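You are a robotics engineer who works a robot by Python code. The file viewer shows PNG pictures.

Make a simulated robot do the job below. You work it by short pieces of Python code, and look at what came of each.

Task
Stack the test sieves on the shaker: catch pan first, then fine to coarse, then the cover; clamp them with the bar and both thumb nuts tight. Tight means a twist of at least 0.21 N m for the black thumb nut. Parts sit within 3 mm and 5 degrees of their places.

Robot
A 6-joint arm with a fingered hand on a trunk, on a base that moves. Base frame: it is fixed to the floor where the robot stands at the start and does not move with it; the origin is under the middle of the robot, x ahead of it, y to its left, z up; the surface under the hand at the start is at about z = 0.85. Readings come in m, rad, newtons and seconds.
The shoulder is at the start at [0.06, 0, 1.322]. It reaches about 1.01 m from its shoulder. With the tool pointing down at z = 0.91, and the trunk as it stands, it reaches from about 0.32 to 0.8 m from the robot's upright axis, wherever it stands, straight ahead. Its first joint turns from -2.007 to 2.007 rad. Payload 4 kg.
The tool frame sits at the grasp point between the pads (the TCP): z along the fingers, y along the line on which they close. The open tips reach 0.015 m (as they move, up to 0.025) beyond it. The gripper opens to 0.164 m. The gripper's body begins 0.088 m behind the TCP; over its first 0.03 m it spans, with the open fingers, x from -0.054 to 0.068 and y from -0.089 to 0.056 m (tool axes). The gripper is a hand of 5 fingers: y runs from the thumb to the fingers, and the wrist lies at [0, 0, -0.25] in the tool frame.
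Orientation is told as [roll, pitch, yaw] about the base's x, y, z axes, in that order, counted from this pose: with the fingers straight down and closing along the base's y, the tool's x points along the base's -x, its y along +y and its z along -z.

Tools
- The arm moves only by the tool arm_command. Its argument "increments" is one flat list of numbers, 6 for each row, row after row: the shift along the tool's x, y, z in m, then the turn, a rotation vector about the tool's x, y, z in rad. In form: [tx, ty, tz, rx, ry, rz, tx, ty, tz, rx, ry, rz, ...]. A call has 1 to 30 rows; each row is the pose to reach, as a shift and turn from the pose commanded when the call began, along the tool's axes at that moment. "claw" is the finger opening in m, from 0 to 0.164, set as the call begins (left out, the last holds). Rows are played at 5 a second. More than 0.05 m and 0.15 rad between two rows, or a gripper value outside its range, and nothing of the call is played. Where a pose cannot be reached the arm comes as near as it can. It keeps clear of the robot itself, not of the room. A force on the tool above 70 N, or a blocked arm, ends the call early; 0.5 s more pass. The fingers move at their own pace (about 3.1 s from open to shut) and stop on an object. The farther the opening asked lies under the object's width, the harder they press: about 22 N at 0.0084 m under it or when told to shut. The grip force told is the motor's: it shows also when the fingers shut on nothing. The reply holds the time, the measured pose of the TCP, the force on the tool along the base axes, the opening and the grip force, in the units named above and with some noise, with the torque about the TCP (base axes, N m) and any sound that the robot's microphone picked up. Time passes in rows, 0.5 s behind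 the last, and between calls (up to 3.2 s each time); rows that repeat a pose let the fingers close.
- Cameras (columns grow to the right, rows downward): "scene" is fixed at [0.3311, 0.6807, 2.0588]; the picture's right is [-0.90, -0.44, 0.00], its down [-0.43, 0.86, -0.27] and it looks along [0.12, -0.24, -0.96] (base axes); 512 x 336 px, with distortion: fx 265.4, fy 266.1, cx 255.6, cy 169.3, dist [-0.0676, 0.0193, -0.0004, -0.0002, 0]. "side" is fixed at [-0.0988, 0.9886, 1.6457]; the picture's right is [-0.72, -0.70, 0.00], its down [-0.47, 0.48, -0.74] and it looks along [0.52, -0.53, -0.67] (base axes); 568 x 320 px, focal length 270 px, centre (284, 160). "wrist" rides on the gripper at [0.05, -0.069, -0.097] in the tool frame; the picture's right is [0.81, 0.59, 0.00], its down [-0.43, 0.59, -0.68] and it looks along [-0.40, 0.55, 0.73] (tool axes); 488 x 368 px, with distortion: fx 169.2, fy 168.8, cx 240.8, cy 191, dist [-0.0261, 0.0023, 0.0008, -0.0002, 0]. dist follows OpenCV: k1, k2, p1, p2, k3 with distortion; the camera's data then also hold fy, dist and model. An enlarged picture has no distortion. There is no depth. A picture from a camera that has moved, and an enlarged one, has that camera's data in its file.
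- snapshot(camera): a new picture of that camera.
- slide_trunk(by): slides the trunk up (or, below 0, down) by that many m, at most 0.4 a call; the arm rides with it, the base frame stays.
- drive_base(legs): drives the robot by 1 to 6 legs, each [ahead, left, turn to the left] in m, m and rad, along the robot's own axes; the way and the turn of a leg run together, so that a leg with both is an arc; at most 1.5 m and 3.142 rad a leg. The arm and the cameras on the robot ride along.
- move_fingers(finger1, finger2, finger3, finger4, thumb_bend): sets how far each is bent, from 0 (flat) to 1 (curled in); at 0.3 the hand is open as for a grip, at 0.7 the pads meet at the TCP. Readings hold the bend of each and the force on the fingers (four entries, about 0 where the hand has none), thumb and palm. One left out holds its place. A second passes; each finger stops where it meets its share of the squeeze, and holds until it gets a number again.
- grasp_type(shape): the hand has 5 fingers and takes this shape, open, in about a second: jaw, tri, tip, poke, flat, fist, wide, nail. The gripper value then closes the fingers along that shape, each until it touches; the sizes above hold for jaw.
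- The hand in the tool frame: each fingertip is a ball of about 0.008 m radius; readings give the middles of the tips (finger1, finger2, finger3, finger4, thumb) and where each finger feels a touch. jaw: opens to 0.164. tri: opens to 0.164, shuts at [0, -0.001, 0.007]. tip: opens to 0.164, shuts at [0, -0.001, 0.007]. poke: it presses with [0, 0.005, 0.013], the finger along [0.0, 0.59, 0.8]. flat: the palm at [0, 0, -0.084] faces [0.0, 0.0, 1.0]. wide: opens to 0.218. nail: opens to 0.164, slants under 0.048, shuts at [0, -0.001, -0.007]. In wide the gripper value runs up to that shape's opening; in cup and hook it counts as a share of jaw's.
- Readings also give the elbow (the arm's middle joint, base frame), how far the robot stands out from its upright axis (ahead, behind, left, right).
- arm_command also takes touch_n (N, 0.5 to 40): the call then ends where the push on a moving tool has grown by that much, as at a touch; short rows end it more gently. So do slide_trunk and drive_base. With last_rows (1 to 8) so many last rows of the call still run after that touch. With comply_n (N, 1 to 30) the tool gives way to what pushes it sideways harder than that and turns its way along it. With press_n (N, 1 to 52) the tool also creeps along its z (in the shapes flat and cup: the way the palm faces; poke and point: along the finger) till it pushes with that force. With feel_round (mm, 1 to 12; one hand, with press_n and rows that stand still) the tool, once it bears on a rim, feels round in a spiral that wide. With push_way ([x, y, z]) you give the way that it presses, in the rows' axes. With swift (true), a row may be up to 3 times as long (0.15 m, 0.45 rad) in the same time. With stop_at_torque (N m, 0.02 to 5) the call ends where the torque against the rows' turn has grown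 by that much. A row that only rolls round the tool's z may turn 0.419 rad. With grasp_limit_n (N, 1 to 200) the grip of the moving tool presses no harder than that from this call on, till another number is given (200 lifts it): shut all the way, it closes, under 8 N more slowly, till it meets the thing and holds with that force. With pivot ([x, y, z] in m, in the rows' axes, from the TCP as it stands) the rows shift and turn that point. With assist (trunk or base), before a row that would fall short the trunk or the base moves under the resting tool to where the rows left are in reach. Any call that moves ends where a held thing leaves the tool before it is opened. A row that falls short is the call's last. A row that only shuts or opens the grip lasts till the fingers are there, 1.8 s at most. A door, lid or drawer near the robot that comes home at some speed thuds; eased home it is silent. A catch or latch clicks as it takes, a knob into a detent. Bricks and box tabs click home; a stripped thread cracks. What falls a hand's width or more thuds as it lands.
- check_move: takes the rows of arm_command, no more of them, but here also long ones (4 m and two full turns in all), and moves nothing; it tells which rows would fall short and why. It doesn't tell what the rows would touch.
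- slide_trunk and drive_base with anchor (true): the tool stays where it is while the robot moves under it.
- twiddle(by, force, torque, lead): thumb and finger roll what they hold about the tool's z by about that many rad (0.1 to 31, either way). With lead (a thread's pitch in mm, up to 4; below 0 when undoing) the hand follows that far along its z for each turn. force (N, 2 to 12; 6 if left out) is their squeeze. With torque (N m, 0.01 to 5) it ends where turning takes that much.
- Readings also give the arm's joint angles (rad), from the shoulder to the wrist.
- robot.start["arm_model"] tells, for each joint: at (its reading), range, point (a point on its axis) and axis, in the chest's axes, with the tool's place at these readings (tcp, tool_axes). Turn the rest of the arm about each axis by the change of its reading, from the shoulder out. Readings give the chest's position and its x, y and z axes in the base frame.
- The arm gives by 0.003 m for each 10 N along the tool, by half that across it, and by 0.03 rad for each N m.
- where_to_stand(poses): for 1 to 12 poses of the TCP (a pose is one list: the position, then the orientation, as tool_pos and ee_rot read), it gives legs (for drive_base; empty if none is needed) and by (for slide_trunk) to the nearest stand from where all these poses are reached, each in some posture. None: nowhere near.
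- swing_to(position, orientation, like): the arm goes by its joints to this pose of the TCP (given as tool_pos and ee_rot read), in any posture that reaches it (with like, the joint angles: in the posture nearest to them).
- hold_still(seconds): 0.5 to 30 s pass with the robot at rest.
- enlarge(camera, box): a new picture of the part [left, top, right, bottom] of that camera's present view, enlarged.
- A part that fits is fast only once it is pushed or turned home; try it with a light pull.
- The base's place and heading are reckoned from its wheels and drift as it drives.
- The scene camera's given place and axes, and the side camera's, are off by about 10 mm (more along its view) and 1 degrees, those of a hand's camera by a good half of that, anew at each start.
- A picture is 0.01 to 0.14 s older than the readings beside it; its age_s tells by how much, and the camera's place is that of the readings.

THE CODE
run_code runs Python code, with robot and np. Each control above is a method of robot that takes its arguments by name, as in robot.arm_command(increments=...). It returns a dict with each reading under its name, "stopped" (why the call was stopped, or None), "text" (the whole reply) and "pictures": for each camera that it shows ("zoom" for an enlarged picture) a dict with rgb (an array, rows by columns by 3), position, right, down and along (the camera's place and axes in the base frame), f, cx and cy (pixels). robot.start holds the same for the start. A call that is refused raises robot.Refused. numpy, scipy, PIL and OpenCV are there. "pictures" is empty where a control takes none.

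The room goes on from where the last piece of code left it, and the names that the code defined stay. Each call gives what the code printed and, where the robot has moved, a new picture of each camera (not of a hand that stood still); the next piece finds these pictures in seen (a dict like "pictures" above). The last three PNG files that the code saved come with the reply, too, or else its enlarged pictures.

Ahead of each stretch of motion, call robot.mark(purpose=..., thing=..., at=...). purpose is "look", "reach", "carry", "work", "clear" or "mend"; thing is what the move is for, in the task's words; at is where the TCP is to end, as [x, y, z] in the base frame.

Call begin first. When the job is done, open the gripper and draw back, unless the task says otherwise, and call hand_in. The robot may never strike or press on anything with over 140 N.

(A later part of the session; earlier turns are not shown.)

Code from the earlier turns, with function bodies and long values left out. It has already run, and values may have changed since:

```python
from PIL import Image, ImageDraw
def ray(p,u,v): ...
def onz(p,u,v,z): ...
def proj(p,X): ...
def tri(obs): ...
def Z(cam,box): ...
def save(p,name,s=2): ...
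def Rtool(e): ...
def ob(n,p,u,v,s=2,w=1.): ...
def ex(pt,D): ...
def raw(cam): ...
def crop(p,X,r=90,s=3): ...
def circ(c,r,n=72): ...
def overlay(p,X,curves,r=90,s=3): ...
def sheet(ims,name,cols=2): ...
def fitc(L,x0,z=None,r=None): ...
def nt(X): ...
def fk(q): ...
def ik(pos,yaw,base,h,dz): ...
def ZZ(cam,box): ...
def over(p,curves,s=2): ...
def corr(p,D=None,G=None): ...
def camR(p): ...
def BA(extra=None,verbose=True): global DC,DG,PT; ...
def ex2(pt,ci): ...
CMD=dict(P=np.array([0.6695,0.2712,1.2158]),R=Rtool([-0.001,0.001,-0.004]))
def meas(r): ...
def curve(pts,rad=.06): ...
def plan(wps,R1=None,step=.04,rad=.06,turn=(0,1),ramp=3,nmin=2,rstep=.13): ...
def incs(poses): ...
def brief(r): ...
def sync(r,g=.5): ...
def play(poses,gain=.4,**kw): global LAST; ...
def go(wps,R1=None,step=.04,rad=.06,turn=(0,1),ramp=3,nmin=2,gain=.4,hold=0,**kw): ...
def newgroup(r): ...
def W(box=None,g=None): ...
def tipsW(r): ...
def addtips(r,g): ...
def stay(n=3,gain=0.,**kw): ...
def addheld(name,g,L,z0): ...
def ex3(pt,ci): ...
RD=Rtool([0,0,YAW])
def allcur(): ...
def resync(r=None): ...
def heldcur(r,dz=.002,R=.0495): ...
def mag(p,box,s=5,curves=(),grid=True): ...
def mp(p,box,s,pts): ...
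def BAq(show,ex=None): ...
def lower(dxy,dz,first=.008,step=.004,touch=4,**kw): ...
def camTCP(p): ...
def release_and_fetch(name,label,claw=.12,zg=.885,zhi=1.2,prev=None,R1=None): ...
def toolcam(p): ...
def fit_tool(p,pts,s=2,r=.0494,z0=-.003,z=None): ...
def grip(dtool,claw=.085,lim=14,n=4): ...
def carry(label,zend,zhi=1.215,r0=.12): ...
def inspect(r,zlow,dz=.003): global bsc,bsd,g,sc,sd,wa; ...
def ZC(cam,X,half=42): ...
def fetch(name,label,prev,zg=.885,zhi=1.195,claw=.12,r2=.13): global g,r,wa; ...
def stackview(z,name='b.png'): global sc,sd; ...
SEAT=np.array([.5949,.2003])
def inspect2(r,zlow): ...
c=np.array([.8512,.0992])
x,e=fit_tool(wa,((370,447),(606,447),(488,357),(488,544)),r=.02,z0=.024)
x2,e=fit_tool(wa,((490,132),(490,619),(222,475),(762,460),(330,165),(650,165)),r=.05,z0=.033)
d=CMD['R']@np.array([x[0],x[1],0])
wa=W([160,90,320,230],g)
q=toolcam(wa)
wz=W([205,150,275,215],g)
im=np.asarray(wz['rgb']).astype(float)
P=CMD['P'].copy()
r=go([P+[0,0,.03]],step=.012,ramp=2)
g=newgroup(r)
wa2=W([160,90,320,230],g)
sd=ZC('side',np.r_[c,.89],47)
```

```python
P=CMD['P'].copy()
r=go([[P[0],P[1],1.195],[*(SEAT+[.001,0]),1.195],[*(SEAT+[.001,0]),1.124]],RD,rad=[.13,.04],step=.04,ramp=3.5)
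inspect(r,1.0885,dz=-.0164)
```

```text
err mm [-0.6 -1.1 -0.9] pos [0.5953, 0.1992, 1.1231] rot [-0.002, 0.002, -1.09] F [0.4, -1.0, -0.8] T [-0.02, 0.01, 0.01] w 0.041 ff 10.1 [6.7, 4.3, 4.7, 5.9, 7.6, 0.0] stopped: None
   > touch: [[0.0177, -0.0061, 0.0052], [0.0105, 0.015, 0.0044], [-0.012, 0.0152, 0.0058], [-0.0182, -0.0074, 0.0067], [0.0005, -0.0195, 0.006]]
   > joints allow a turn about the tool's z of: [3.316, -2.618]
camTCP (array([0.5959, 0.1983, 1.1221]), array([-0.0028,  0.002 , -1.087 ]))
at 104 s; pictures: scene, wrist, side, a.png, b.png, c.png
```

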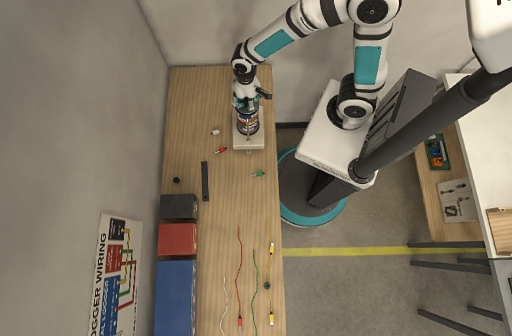

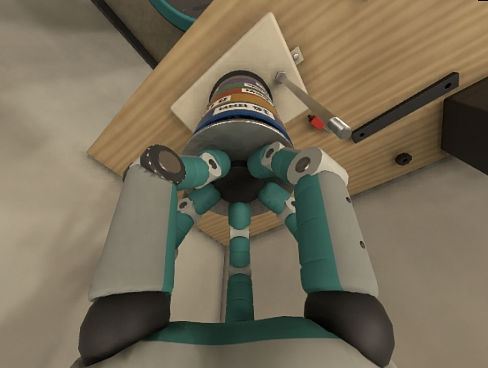

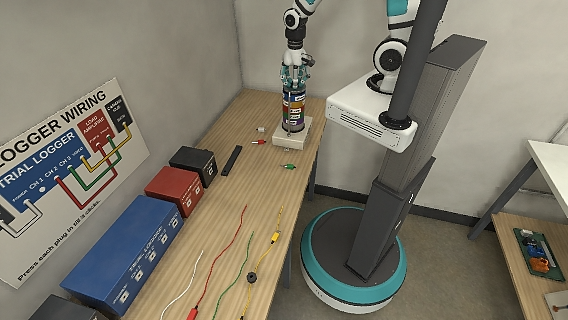

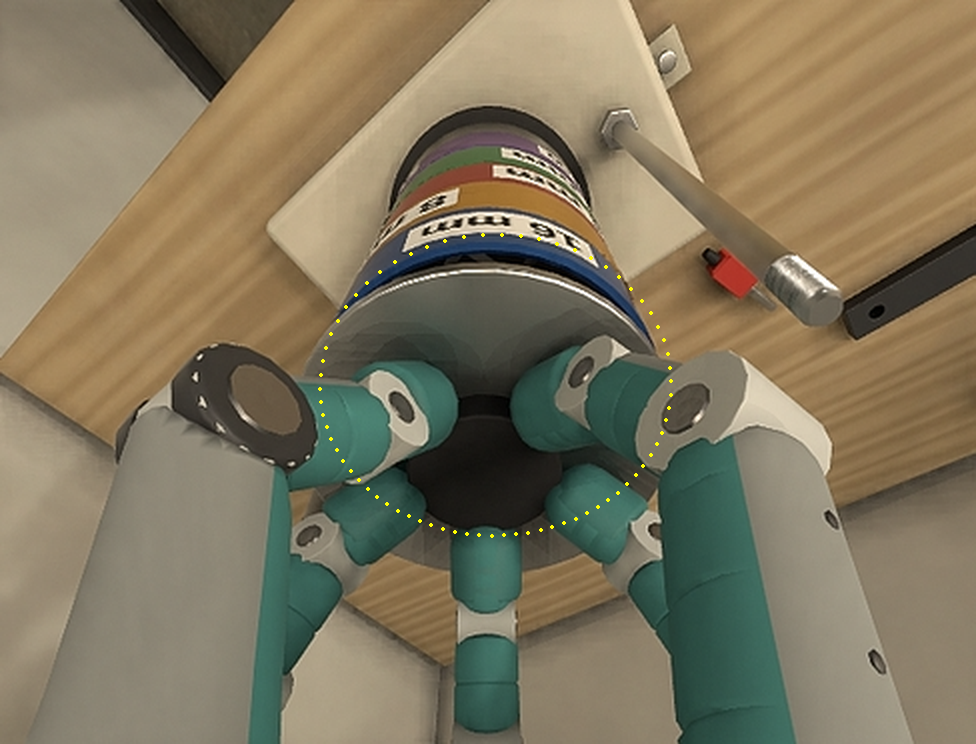

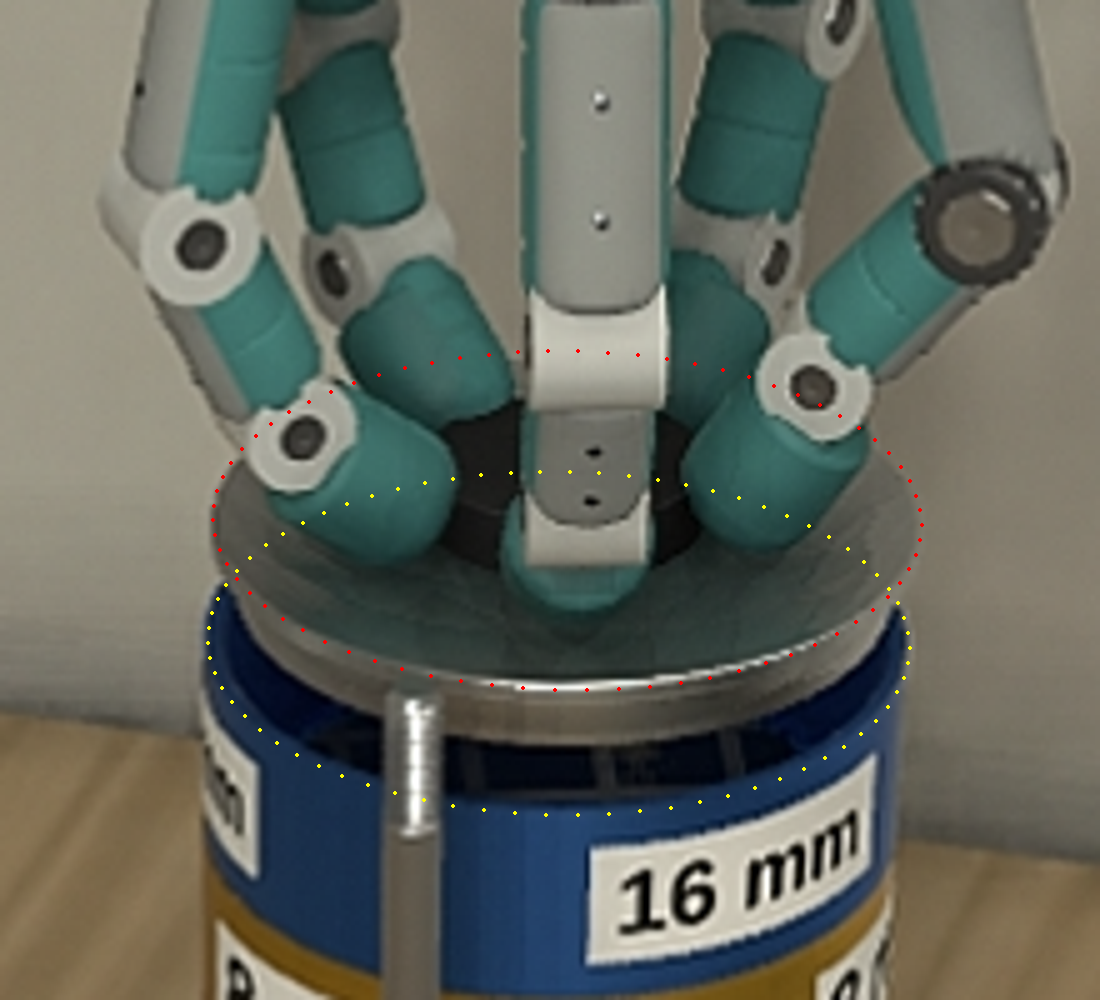

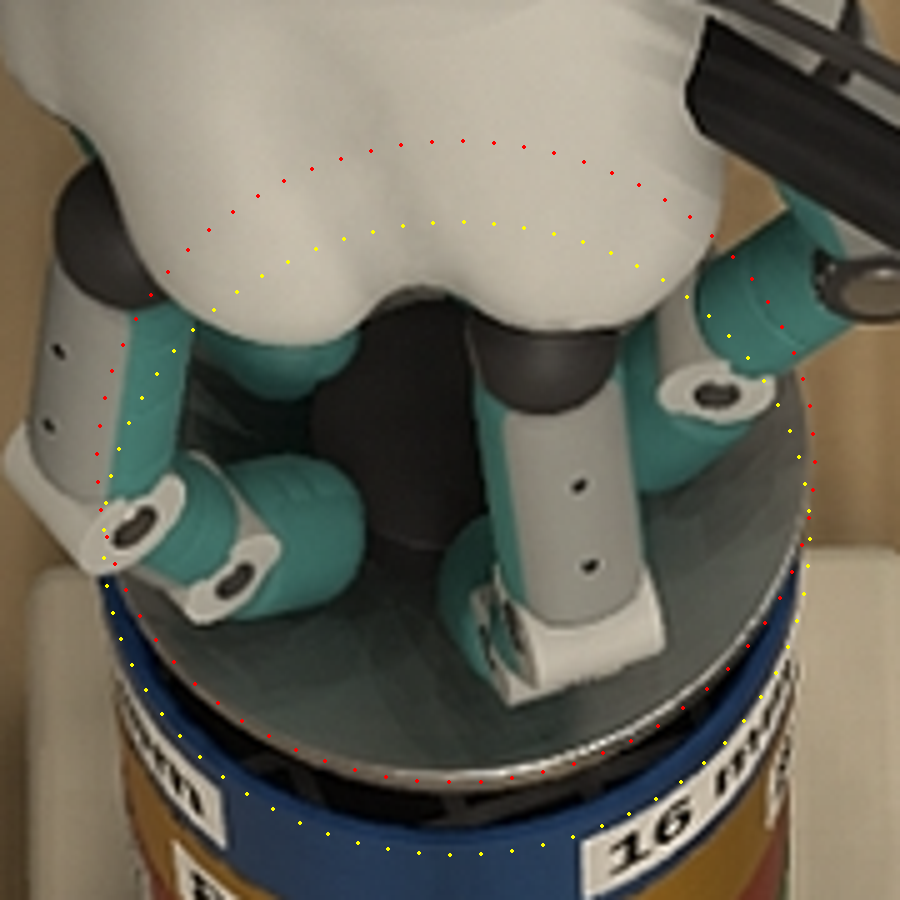

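```python
ob('Btop',wa,823,307,w=.6);ob('Bbase',wa,620,131,w=.5);ob('h1',wa,877,312,w=.5)
r=lower([-.0003,.0012],.021,first=.005)
X=np.r_[SEAT,1.09];sd=ZC('side',X,47);sc=ZC('scene',X,43)
cur=[(circ([.5956,.2006,1.0925],.0498),'yellow',1.2)]
sheet([mag(sd,(184,60,384,260),4,cur),mag(sc,(156,70,356,270),4,cur)],'b.png')
```

```text
err mm [-0.2 -0.5  5.4] pos [0.5952, 0.2006, 1.108] rot [-0.003, 0.003, -1.09] F [-0.4, -0.2, -0.3] T [0.0, -0.04, -0.02] w 0.041 ff 9.8 [6.6, 4.4, 5.8, 6.1, 7.6, 0.1] stopped: stopped in row 6: the force on the tool changed by as much as was asked; the commanded pose now lies on the row's line, as far along as the tool got
   > touch: [[0.019, -0.0058, 0.0044], [0.0108, 0.0153, 0.005], [-0.0125, 0.0149, 0.0073], [-0.0183, -0.0071, 0.0055], [0.0, -0.0203, 0.0061]]
   > joints allow a turn about the tool's z of: [3.316, -2.618]
   > stopped in row 6: the force on the tool changed by as much as was asked; the commanded pose now lies on the row's line, as far along as the tool got
at 106 s; pictures: scene, wrist, side, b.png
```

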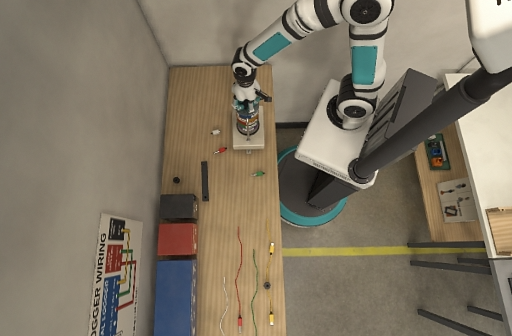

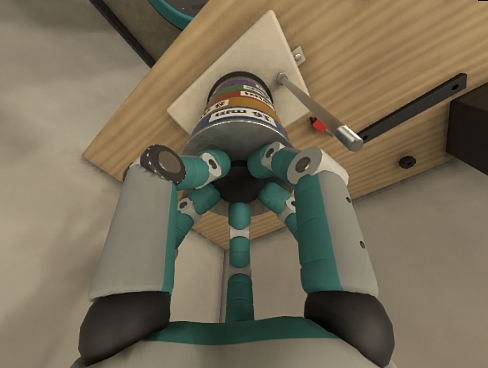

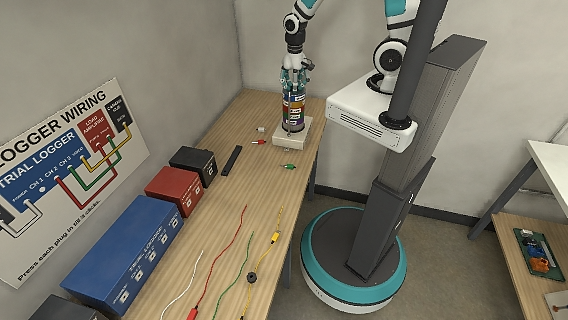

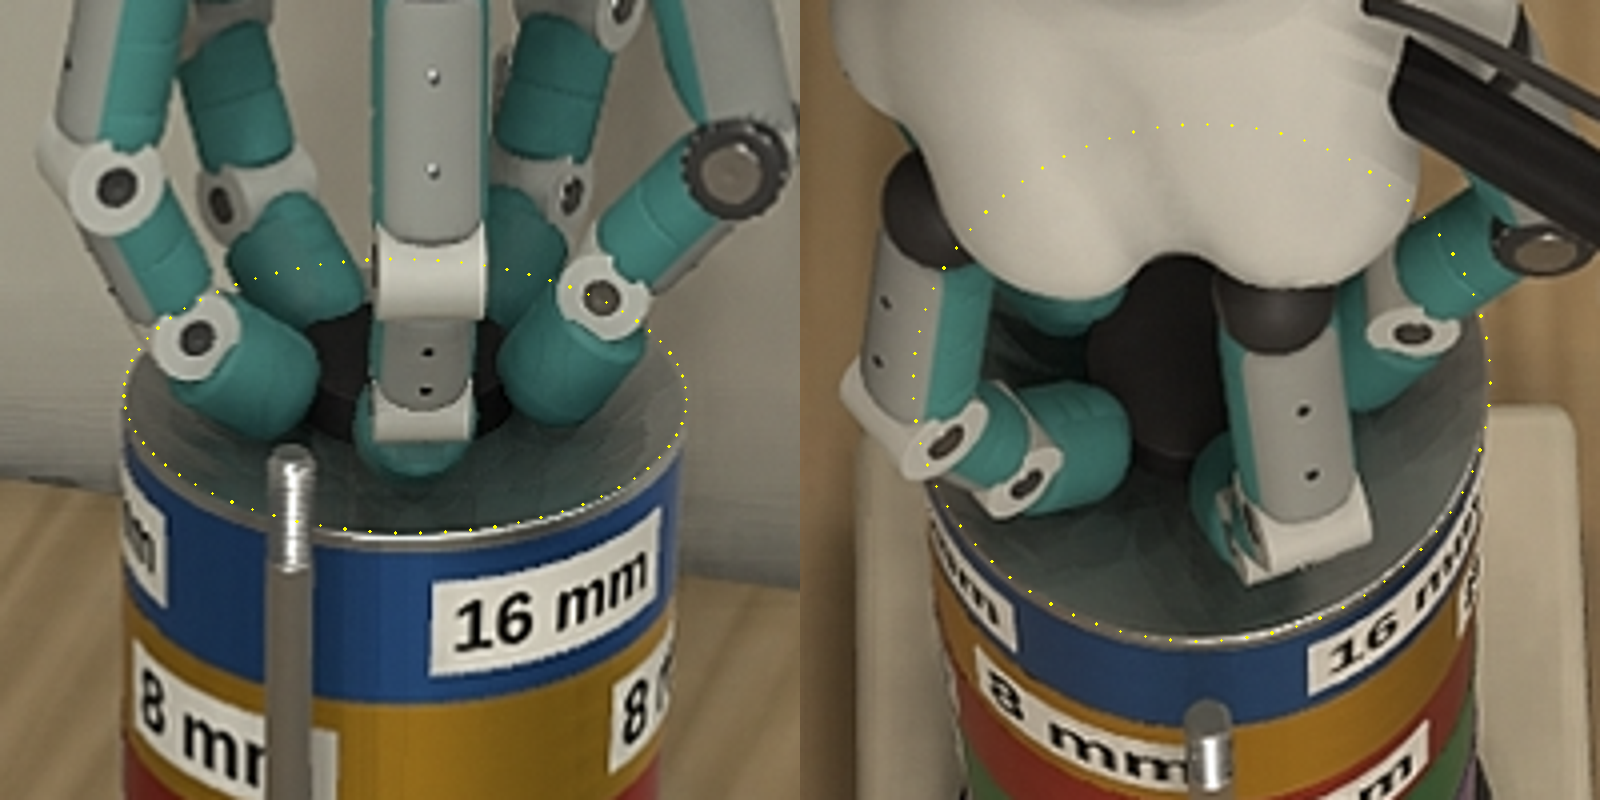

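```python
P=CMD['P'].copy()
robot.mark(purpose='clear',thing='cover',at=[P[0],P[1],1.165])
ps=[(P,CMD['R'])]*2+plan([[P[0],P[1],1.165]],step=.03,ramp=2)
r=play(ps,claw=.06)
BAR=(PT['h1']+PT['h2'])/2
robot.mark(purpose='reach',thing='bar',at=[BAR[0],BAR[1],.858])
r=robot.grasp_type(shape='nail');print(r['text']);LAST=r
X=np.r_[SEAT,1.14];sd=ZC('side',X,60);save(sd,'a.png')
stackview(1.0912)
```

```text
err mm [1.  1.8 0.1] pos [0.5962, 0.2024, 1.1651] rot [-0.003, 0.003, -1.09] F [0.0, -0.6, 0.7] T [0.02, 0.0, 0.0] w 0.06 ff 0.0 [0.1, 0.1, 0.0, 0.0, 0.1, 0.1] stopped: None
   > joints allow a turn about the tool's z of: [3.316, -2.618]
time: 109.4
tool_pos: [0.596, 0.2022, 1.165]
ee_rot: [-0.003, 0.003, -1.09]
wrist_force: [-0.4, 0.1, 0.3]
ft_torque: [0.01, 0.03, -0.03]
gripper_width: 0.1573
finger_force: 0.0
shape: nail
bend: [0.12, 0.31, 0.3, 0.06, 0.32]
finger forces: [0.1, 0.0, 0.0, 0.0, 0.0, 0.0]
fingertips: [[0.1061, -0.0338, -0.0056], [0.0523, 0.0707, 0.007], [-0.052, 0.0717, 0.0072], [-0.1097, -0.0359, -0.0082], [-0.0002, -0.0869, 0.0065]]
joint angles: [-0.195, 0.054, 0.0, 2.297, 0.003, 0.794, -0.293]
elbow: [0.2876, 0.1382, 1.673]
trunk travel left (down, up): [-0.85, 0.14]
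robot x, y, heading: [0.1707, 0.1263, -0.004]
stands out: [0.524, 0.321, 0.308, 0.308]
chest position: [0.1696, 0.1301, 1.3213]
chest axes: [[1.0, -0.0044, -0.0007], [0.0044, 1.0, -0.0011], [0.0007, 0.0011, 1.0]]
at 109 s; pictures: scene, wrist, side, a.png, b.png
```

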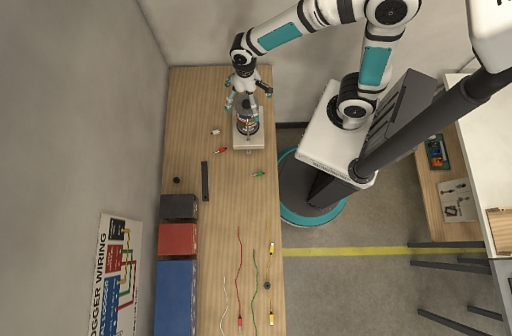

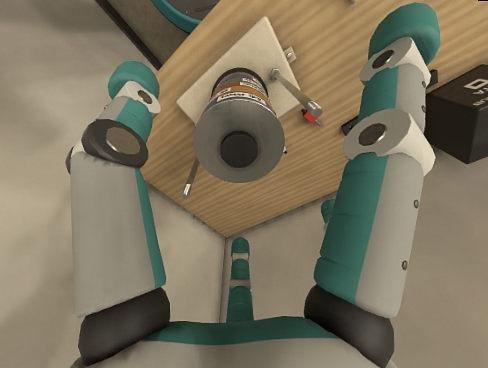

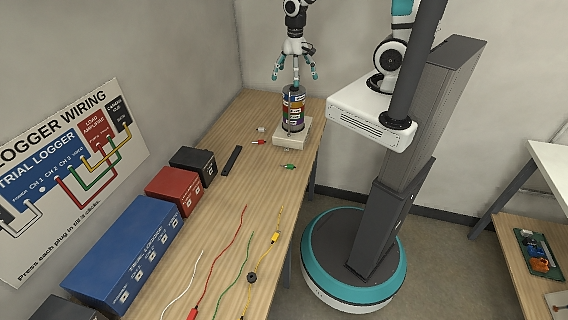

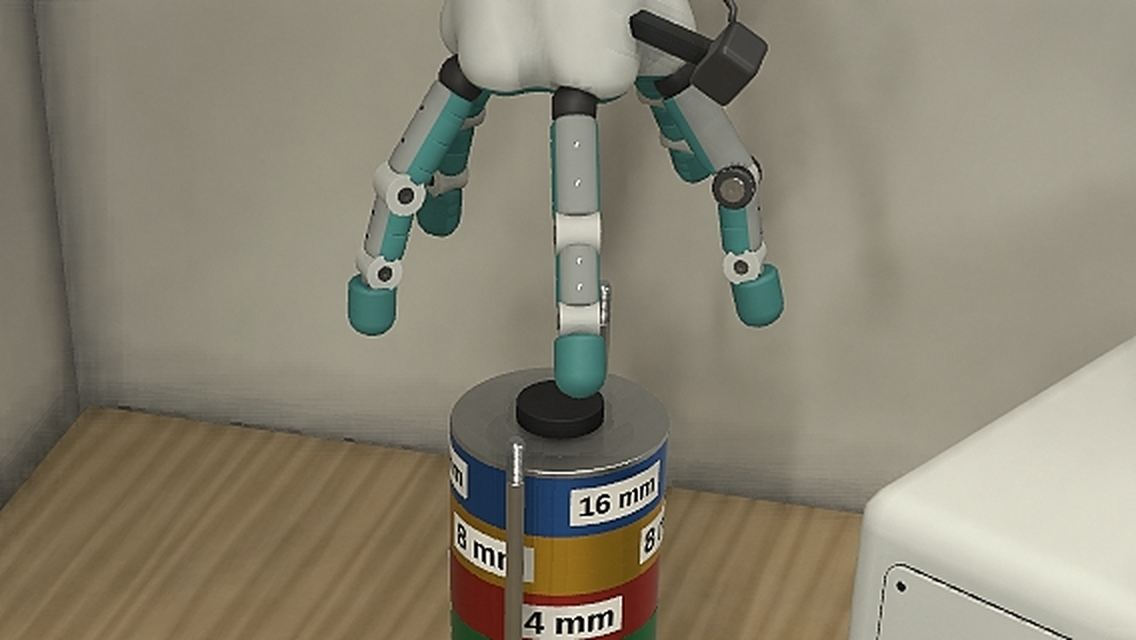

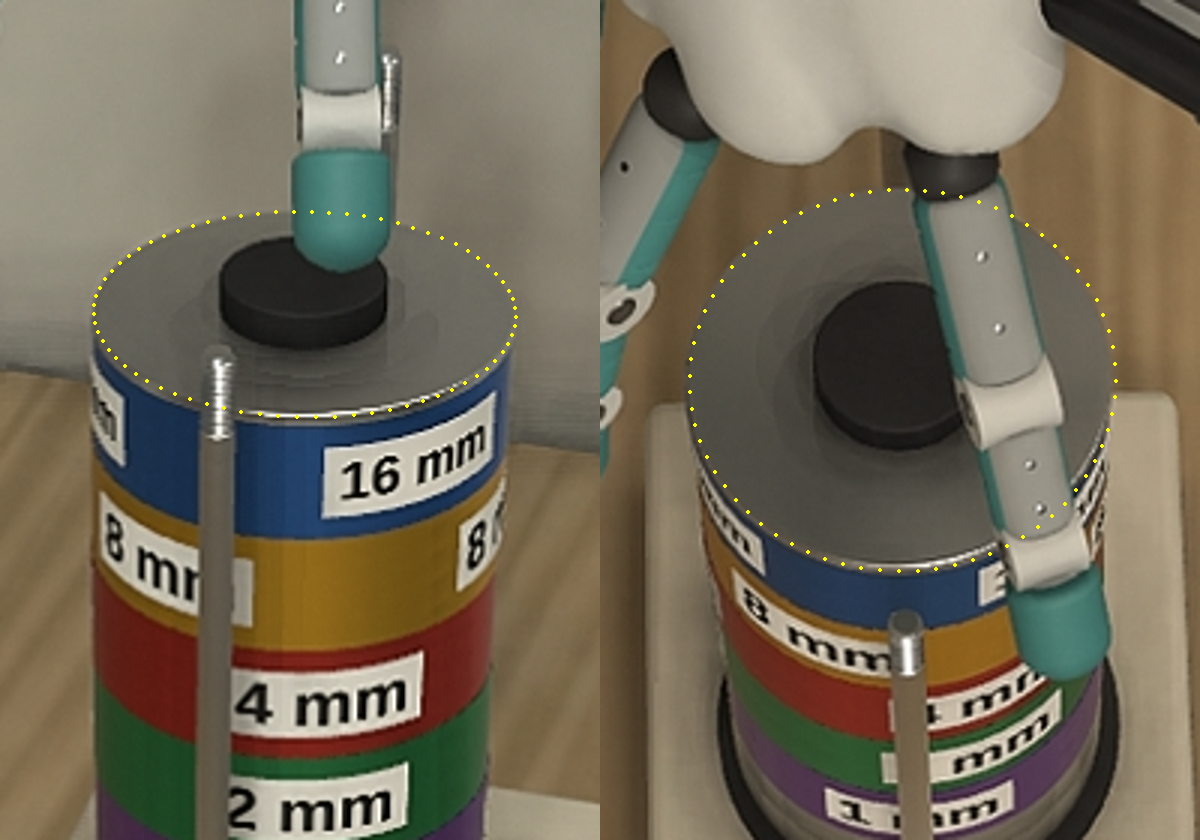

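```python
gR=newgroup(r);wR=W([165,55,345,205],gR);over(wR,allcur()).save('a.png')
d=PT['h2']-PT['h1'];YB=np.arctan2(d[1],d[0])-np.pi;RB=Rtool([0,0,YB]);print(np.degrees(YB),BAR)
r=go([[BAR[0],BAR[1],1.175],[BAR[0],BAR[1],.89]],RB,step=.045,rad=.13,ramp=3.5,claw=.042,grasp_limit_n=12)
print(r['fingertips'],r['bend'])
g=newgroup(r);wa=W(None,g);print(camTCP(wa));over(wa,allcur()).save('b.png')
sd=ZC('side',np.r_[BAR[:2],.89],55);over(sd,[(tipsW(r),'red',2)]+allcur()).save('c.png')
```

```text
-59.51870093854625 [0.663  0.5231 0.8597]
err mm [ 0.7 -1.8 -2.3] pos [0.6637, 0.5213, 0.8877] rot [0.004, 0.0, -1.042] F [-0.9, 0.2, 0.1] T [0.01, -0.01, -0.01] w 0.0413 ff 0.0 [0.0, 0.0, 0.0, 0.1, 0.0, 0.0] stopped: None
   > joints allow a turn about the tool's z of: [2.793, -3.142]
[[0.1121, -0.0377, -0.0105], [0.0158, 0.0223, -0.008], [-0.0167, 0.0225, -0.0078], [-0.1122, -0.0362, -0.0106], [-0.0007, -0.0276, -0.008]] [0.0, 0.65, 0.65, 0.0, 0.54]
(array([0.6649, 0.5217, 0.8889]), array([ 0.0042, -0.0003, -1.0396]))
at 113 s; pictures: scene, wrist, side, a.png, b.png, c.png
```

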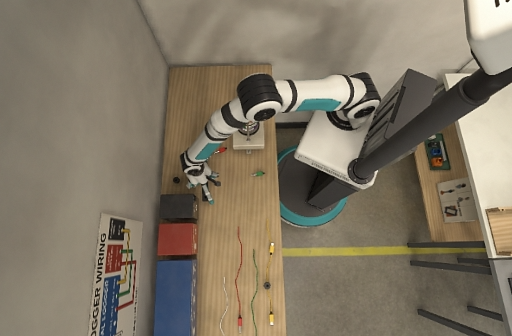

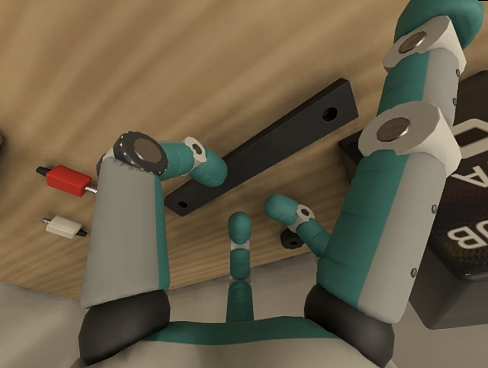

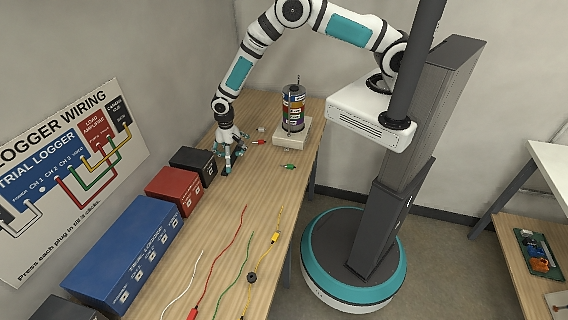

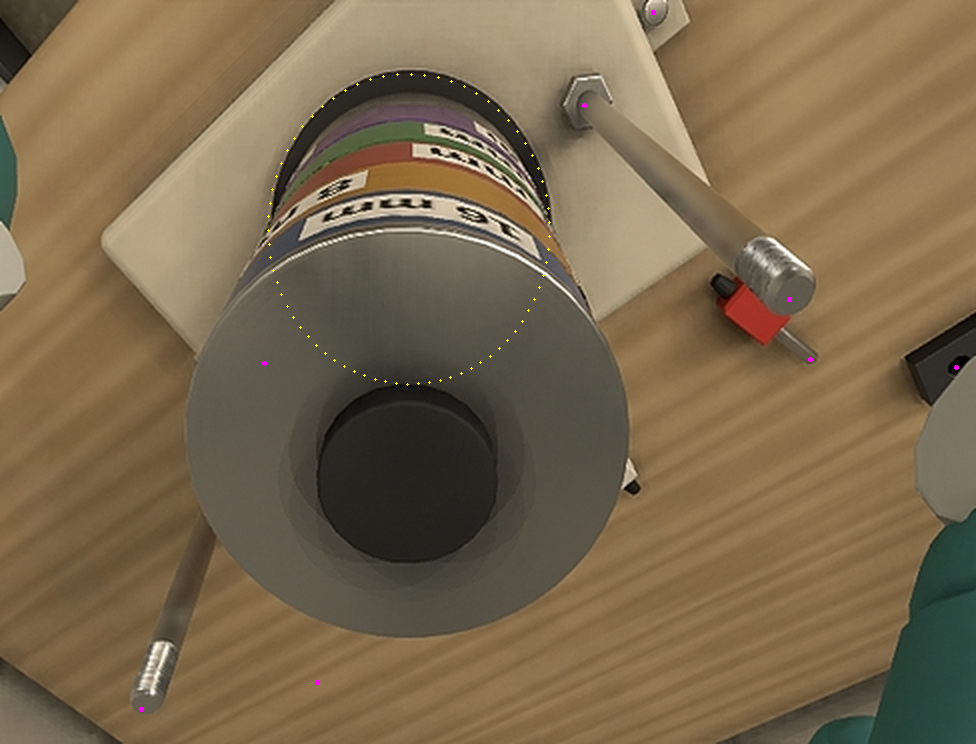

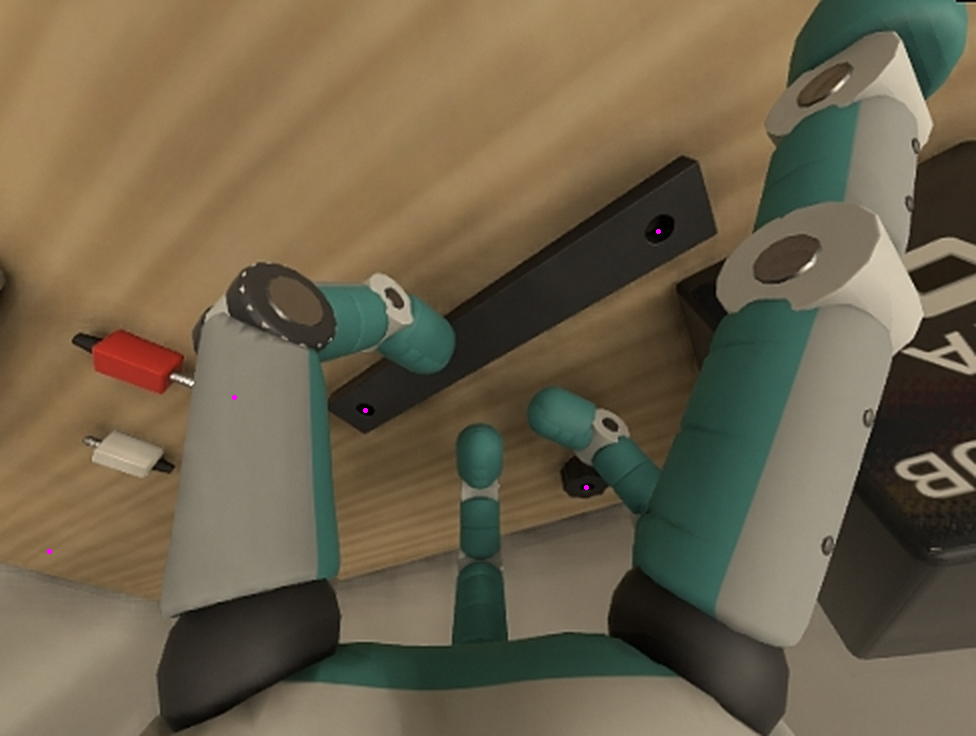

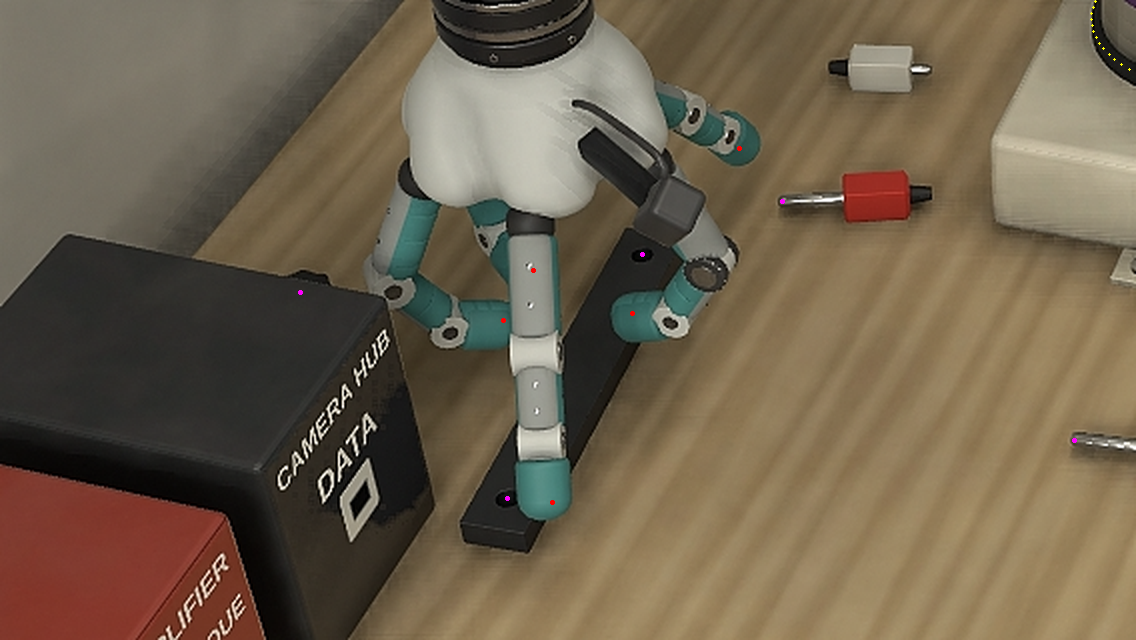

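```python
ob('Btop',wR,793,295,w=.6);ob('Atop',wR,146,703,w=.6);ob('Bbase',wR,588,102,w=.5);ob('redtip',wR,813,356,w=.4)
wb=W([155,65,375,231],g)
def bright(p,name,gam=.55,s=3,curves=()):
    q=dict(p);q['rgb']=(255*(np.asarray(p['rgb']).astype(float)/255)**gam).astype(np.uint8);over(q,curves,s).save(name)
bright(wb,'a.png')
```

```text
at 113 s; pictures: a.png
```

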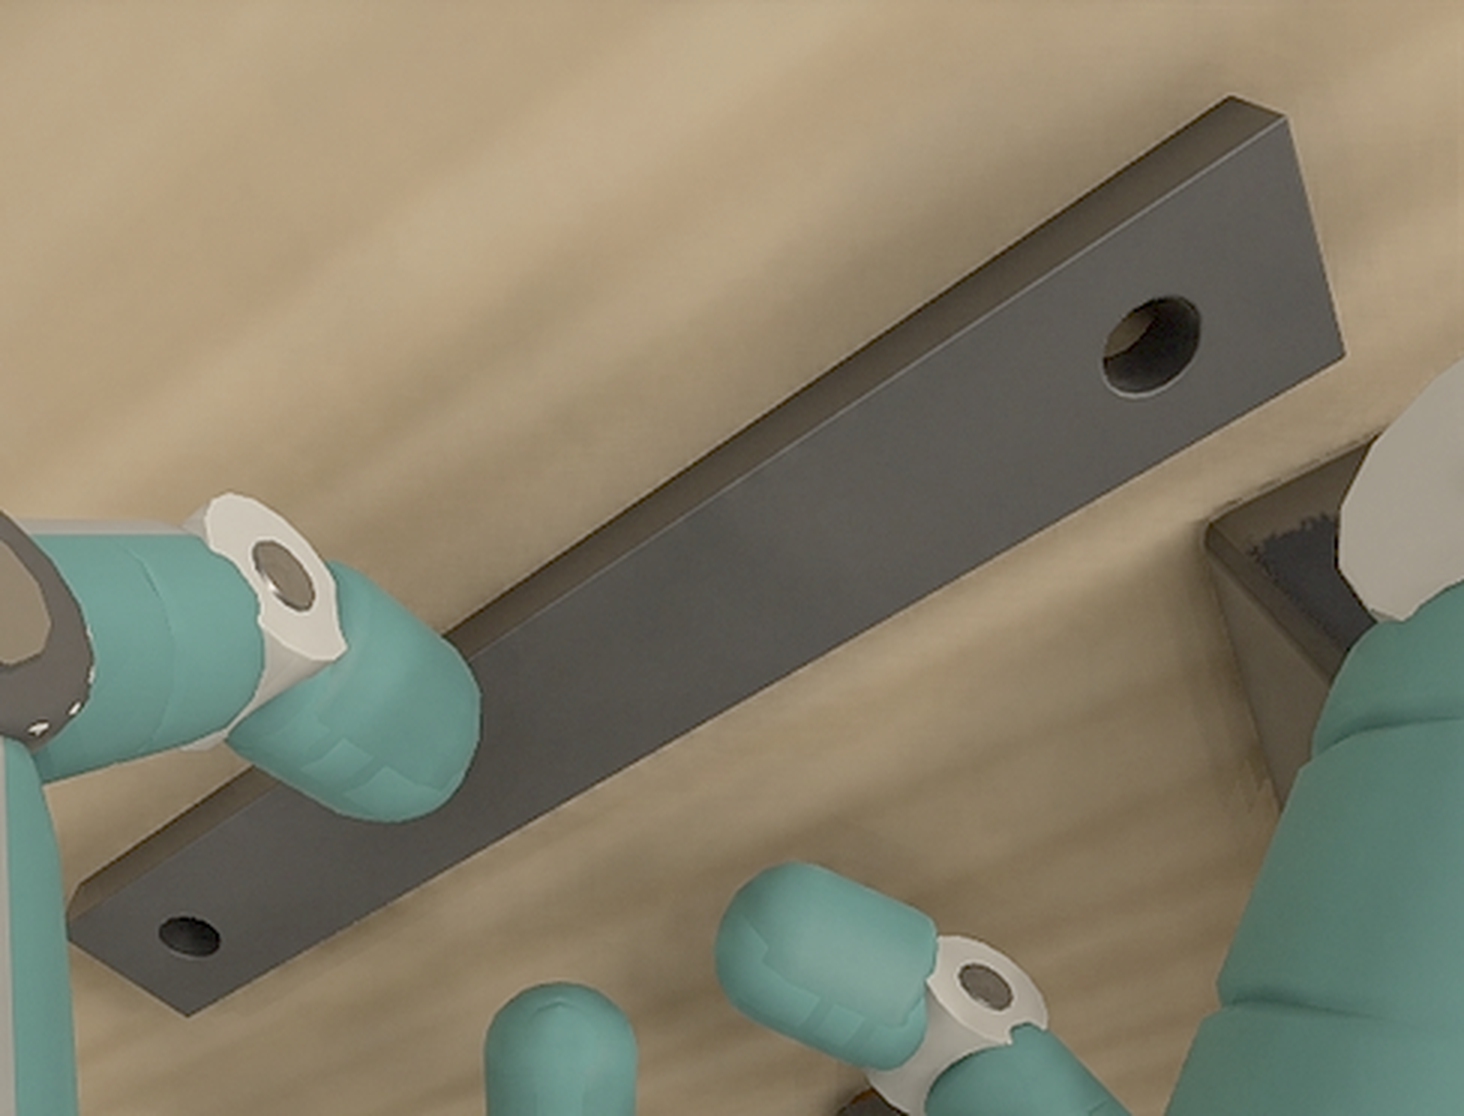

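```python
ob('h1',wb,190,936,3,w=.6);ob('h2',wb,1151,346,3,w=.6)
q=corr(toolcam(wb))
for z in(.027,.029):
    H=[onz(q,u/3,v/3,z) for u,v in((190,936),(1151,346),(1286,117),(1346,355),(188,1017),(68,930))]
    print(z,np.array(H),np.linalg.norm(H[0]-H[1]),np.linalg.norm(H[2]-H[3]),np.linalg.norm(H[4]-H[5]))
    print(fitc([(toolcam(wb),u/3,v/3) for u,v in((1102,362),(1201,325),(1168,294),(1135,398))],np.r_[H[1],.005],z=z))
    print([onz(q,1230/3,96/3,z+t) for t in(.008,.01,.012)])
```

```text
0.027 [[-0.0729 -0.0031  0.027 ]
 [ 0.0803 -0.0029  0.027 ]
 [ 0.0968 -0.0162  0.027 ]
 [ 0.0968  0.0104  0.027 ]
 [-0.0892  0.0104  0.027 ]
 [-0.0875 -0.0157  0.027 ]] 0.15318758604886068 0.02661986398643839 0.026203015239582787
(array([ 0.0803, -0.0027,  0.027 ,  0.0051]), array([-0.1, -0.2,  0.2,  0.1]))
[array([ 0.0956, -0.0177,  0.035 ]), array([ 0.0963, -0.0169,  0.037 ]), array([ 0.0969, -0.0161,  0.039 ])]
0.029 [[-0.0749 -0.0019  0.029 ]
 [ 0.0808 -0.0018  0.029 ]
 [ 0.0975 -0.0153  0.029 ]
 [ 0.0975  0.0118  0.029 ]
 [-0.0916  0.0118  0.029 ]
 [-0.0898 -0.0148  0.029 ]] 0.15569722260490967 0.027055971020308028 0.02663229313748627
(array([ 0.0807, -0.0016,  0.029 ,  0.0052]), array([-0.1, -0.2,  0.2,  0.1]))
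[array([ 0.0963, -0.0169,  0.037 ]), array([ 0.0969, -0.0161,  0.039 ]), array([ 0.0976, -0.0153,  0.041 ])]
at 113 s; pictures: none, as the robot has not moved
```

```python
d=CMD['R']@np.array([.003,.0005,0]);P=CMD['P'].copy();R=CMD['R']
ps=[(P+d*.6+[0,0,-.005],R),(P+d+[0,0,-.012],R)]+[(P+d+[0,0,-z],R) for z in(.018,.024,.029,.033,.036,.039,.042)]
r=play(ps,claw=.046,touch_n=3)
print(r['fingertips'])
g=newgroup(r);wb=W([135,85,375,266],g);bright(wb,'a.png',s=2)
```

```text
err mm [2.1 0.2 4. ] pos [0.6643, 0.5254, 0.8511] rot [0.004, 0.0, -1.041] F [-0.4, -0.7, 0.3] T [-0.02, 0.03, -0.01] w 0.0478 ff 0.0 [0.0, 0.0, 0.1, 0.1, 2.1, 0.0] stopped: stopped in row 9: the force on the tool changed by as much as was asked; the commanded pose now lies on the row's line, as far along as the tool got
   > touch: [-, -, -, -, [-0.0003, -0.0296, 0.0001]]
   > joints allow a turn about the tool's z of: [2.793, -3.142]
   > stopped in row 9: the force on the tool changed by as much as was asked; the commanded pose now lies on the row's line, as far along as the tool got
[[0.1132, -0.0374, -0.0115], [0.0171, 0.0243, -0.0083], [-0.0182, 0.0245, -0.0078], [-0.1123, -0.0363, -0.011], [0.0, -0.0309, -0.0076]]
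at 116 s; pictures: scene, wrist, side, a.png
```

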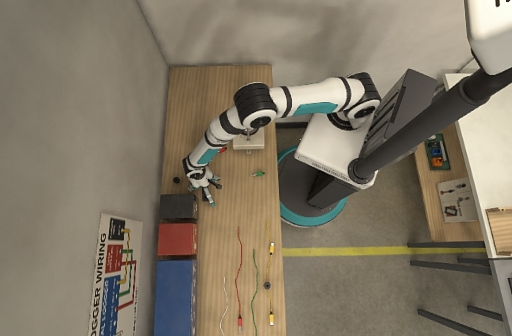

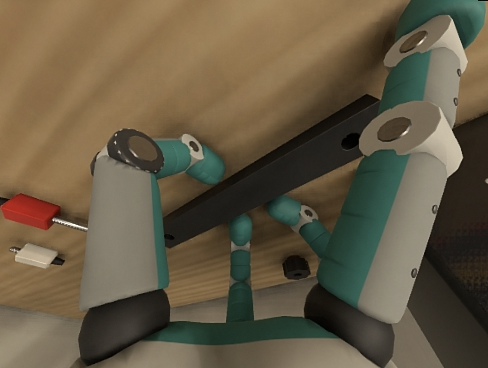

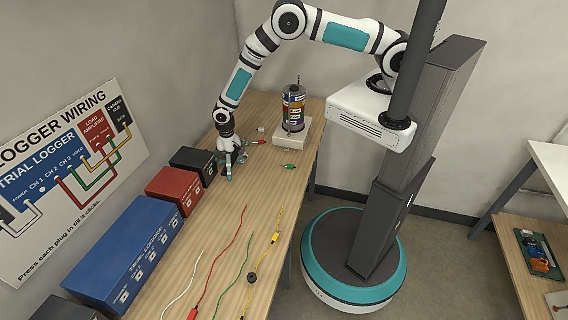

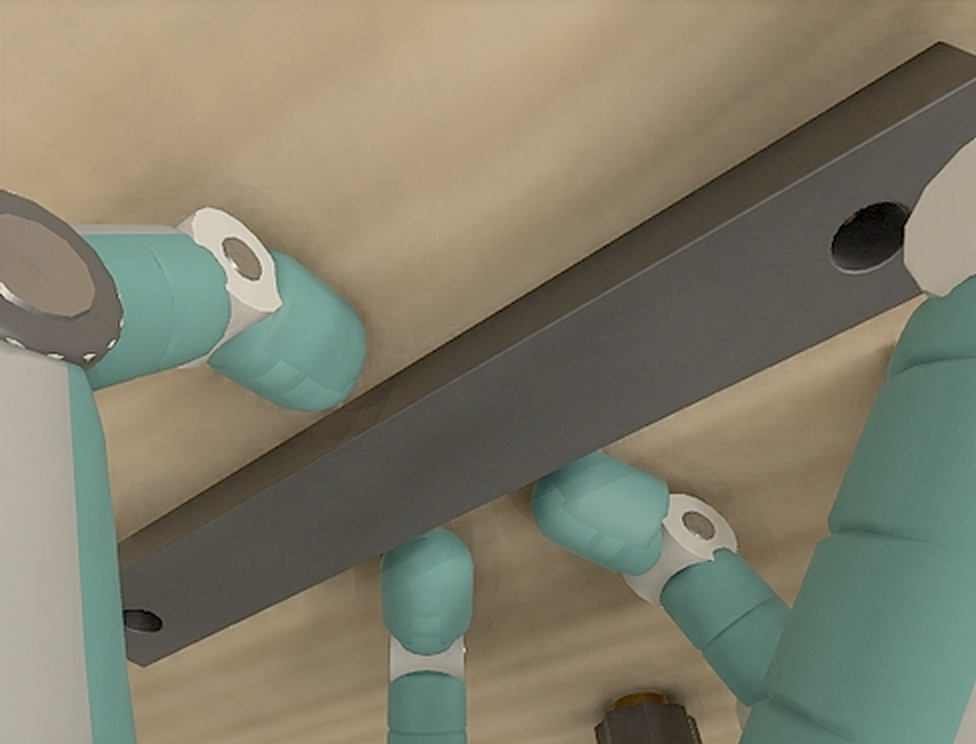

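```python
wn=W([265,240,325,300],g);bright(wn,'b.png',s=2,curves=allcur());gn=g
r=play([(CMD['P'],CMD['R'])]*5,0.,claw=.012,grasp_limit_n=12,press_n=3)
print(r['fingertips'])
g=newgroup(r);wb=W([135,85,375,266],g);bright(wb,'a.png',s=3)
```

```text
err mm [-0.2  0.2 -0.4] pos [0.6641, 0.5256, 0.8507] rot [0.002, 0.0, -1.043] F [-0.1, 0.2, 4.2] T [-0.16, 0.19, 0.02] w 0.0292 ff 11.5 [2.7, 5.1, 5.1, 3.1, 10.2, 0.1] stopped: None
   > mean force: [-0.14, 0.19, 2.7]
   > touch: [[0.1065, -0.034, 0.0005], [0.0116, 0.0115, -0.0032], [-0.012, 0.0114, -0.0036], [-0.1067, -0.0342, 0.0011], [0.0003, -0.0178, -0.0067]]
   > joints allow a turn about the tool's z of: [2.793, -3.142]
[[0.1074, -0.0346, -0.005], [0.0122, 0.0177, -0.0082], [-0.0122, 0.018, -0.0085], [-0.1069, -0.0339, -0.0058], [-0.0006, -0.0225, -0.0082]]
at 118 s; pictures: scene, wrist, side, b.png, a.png
```

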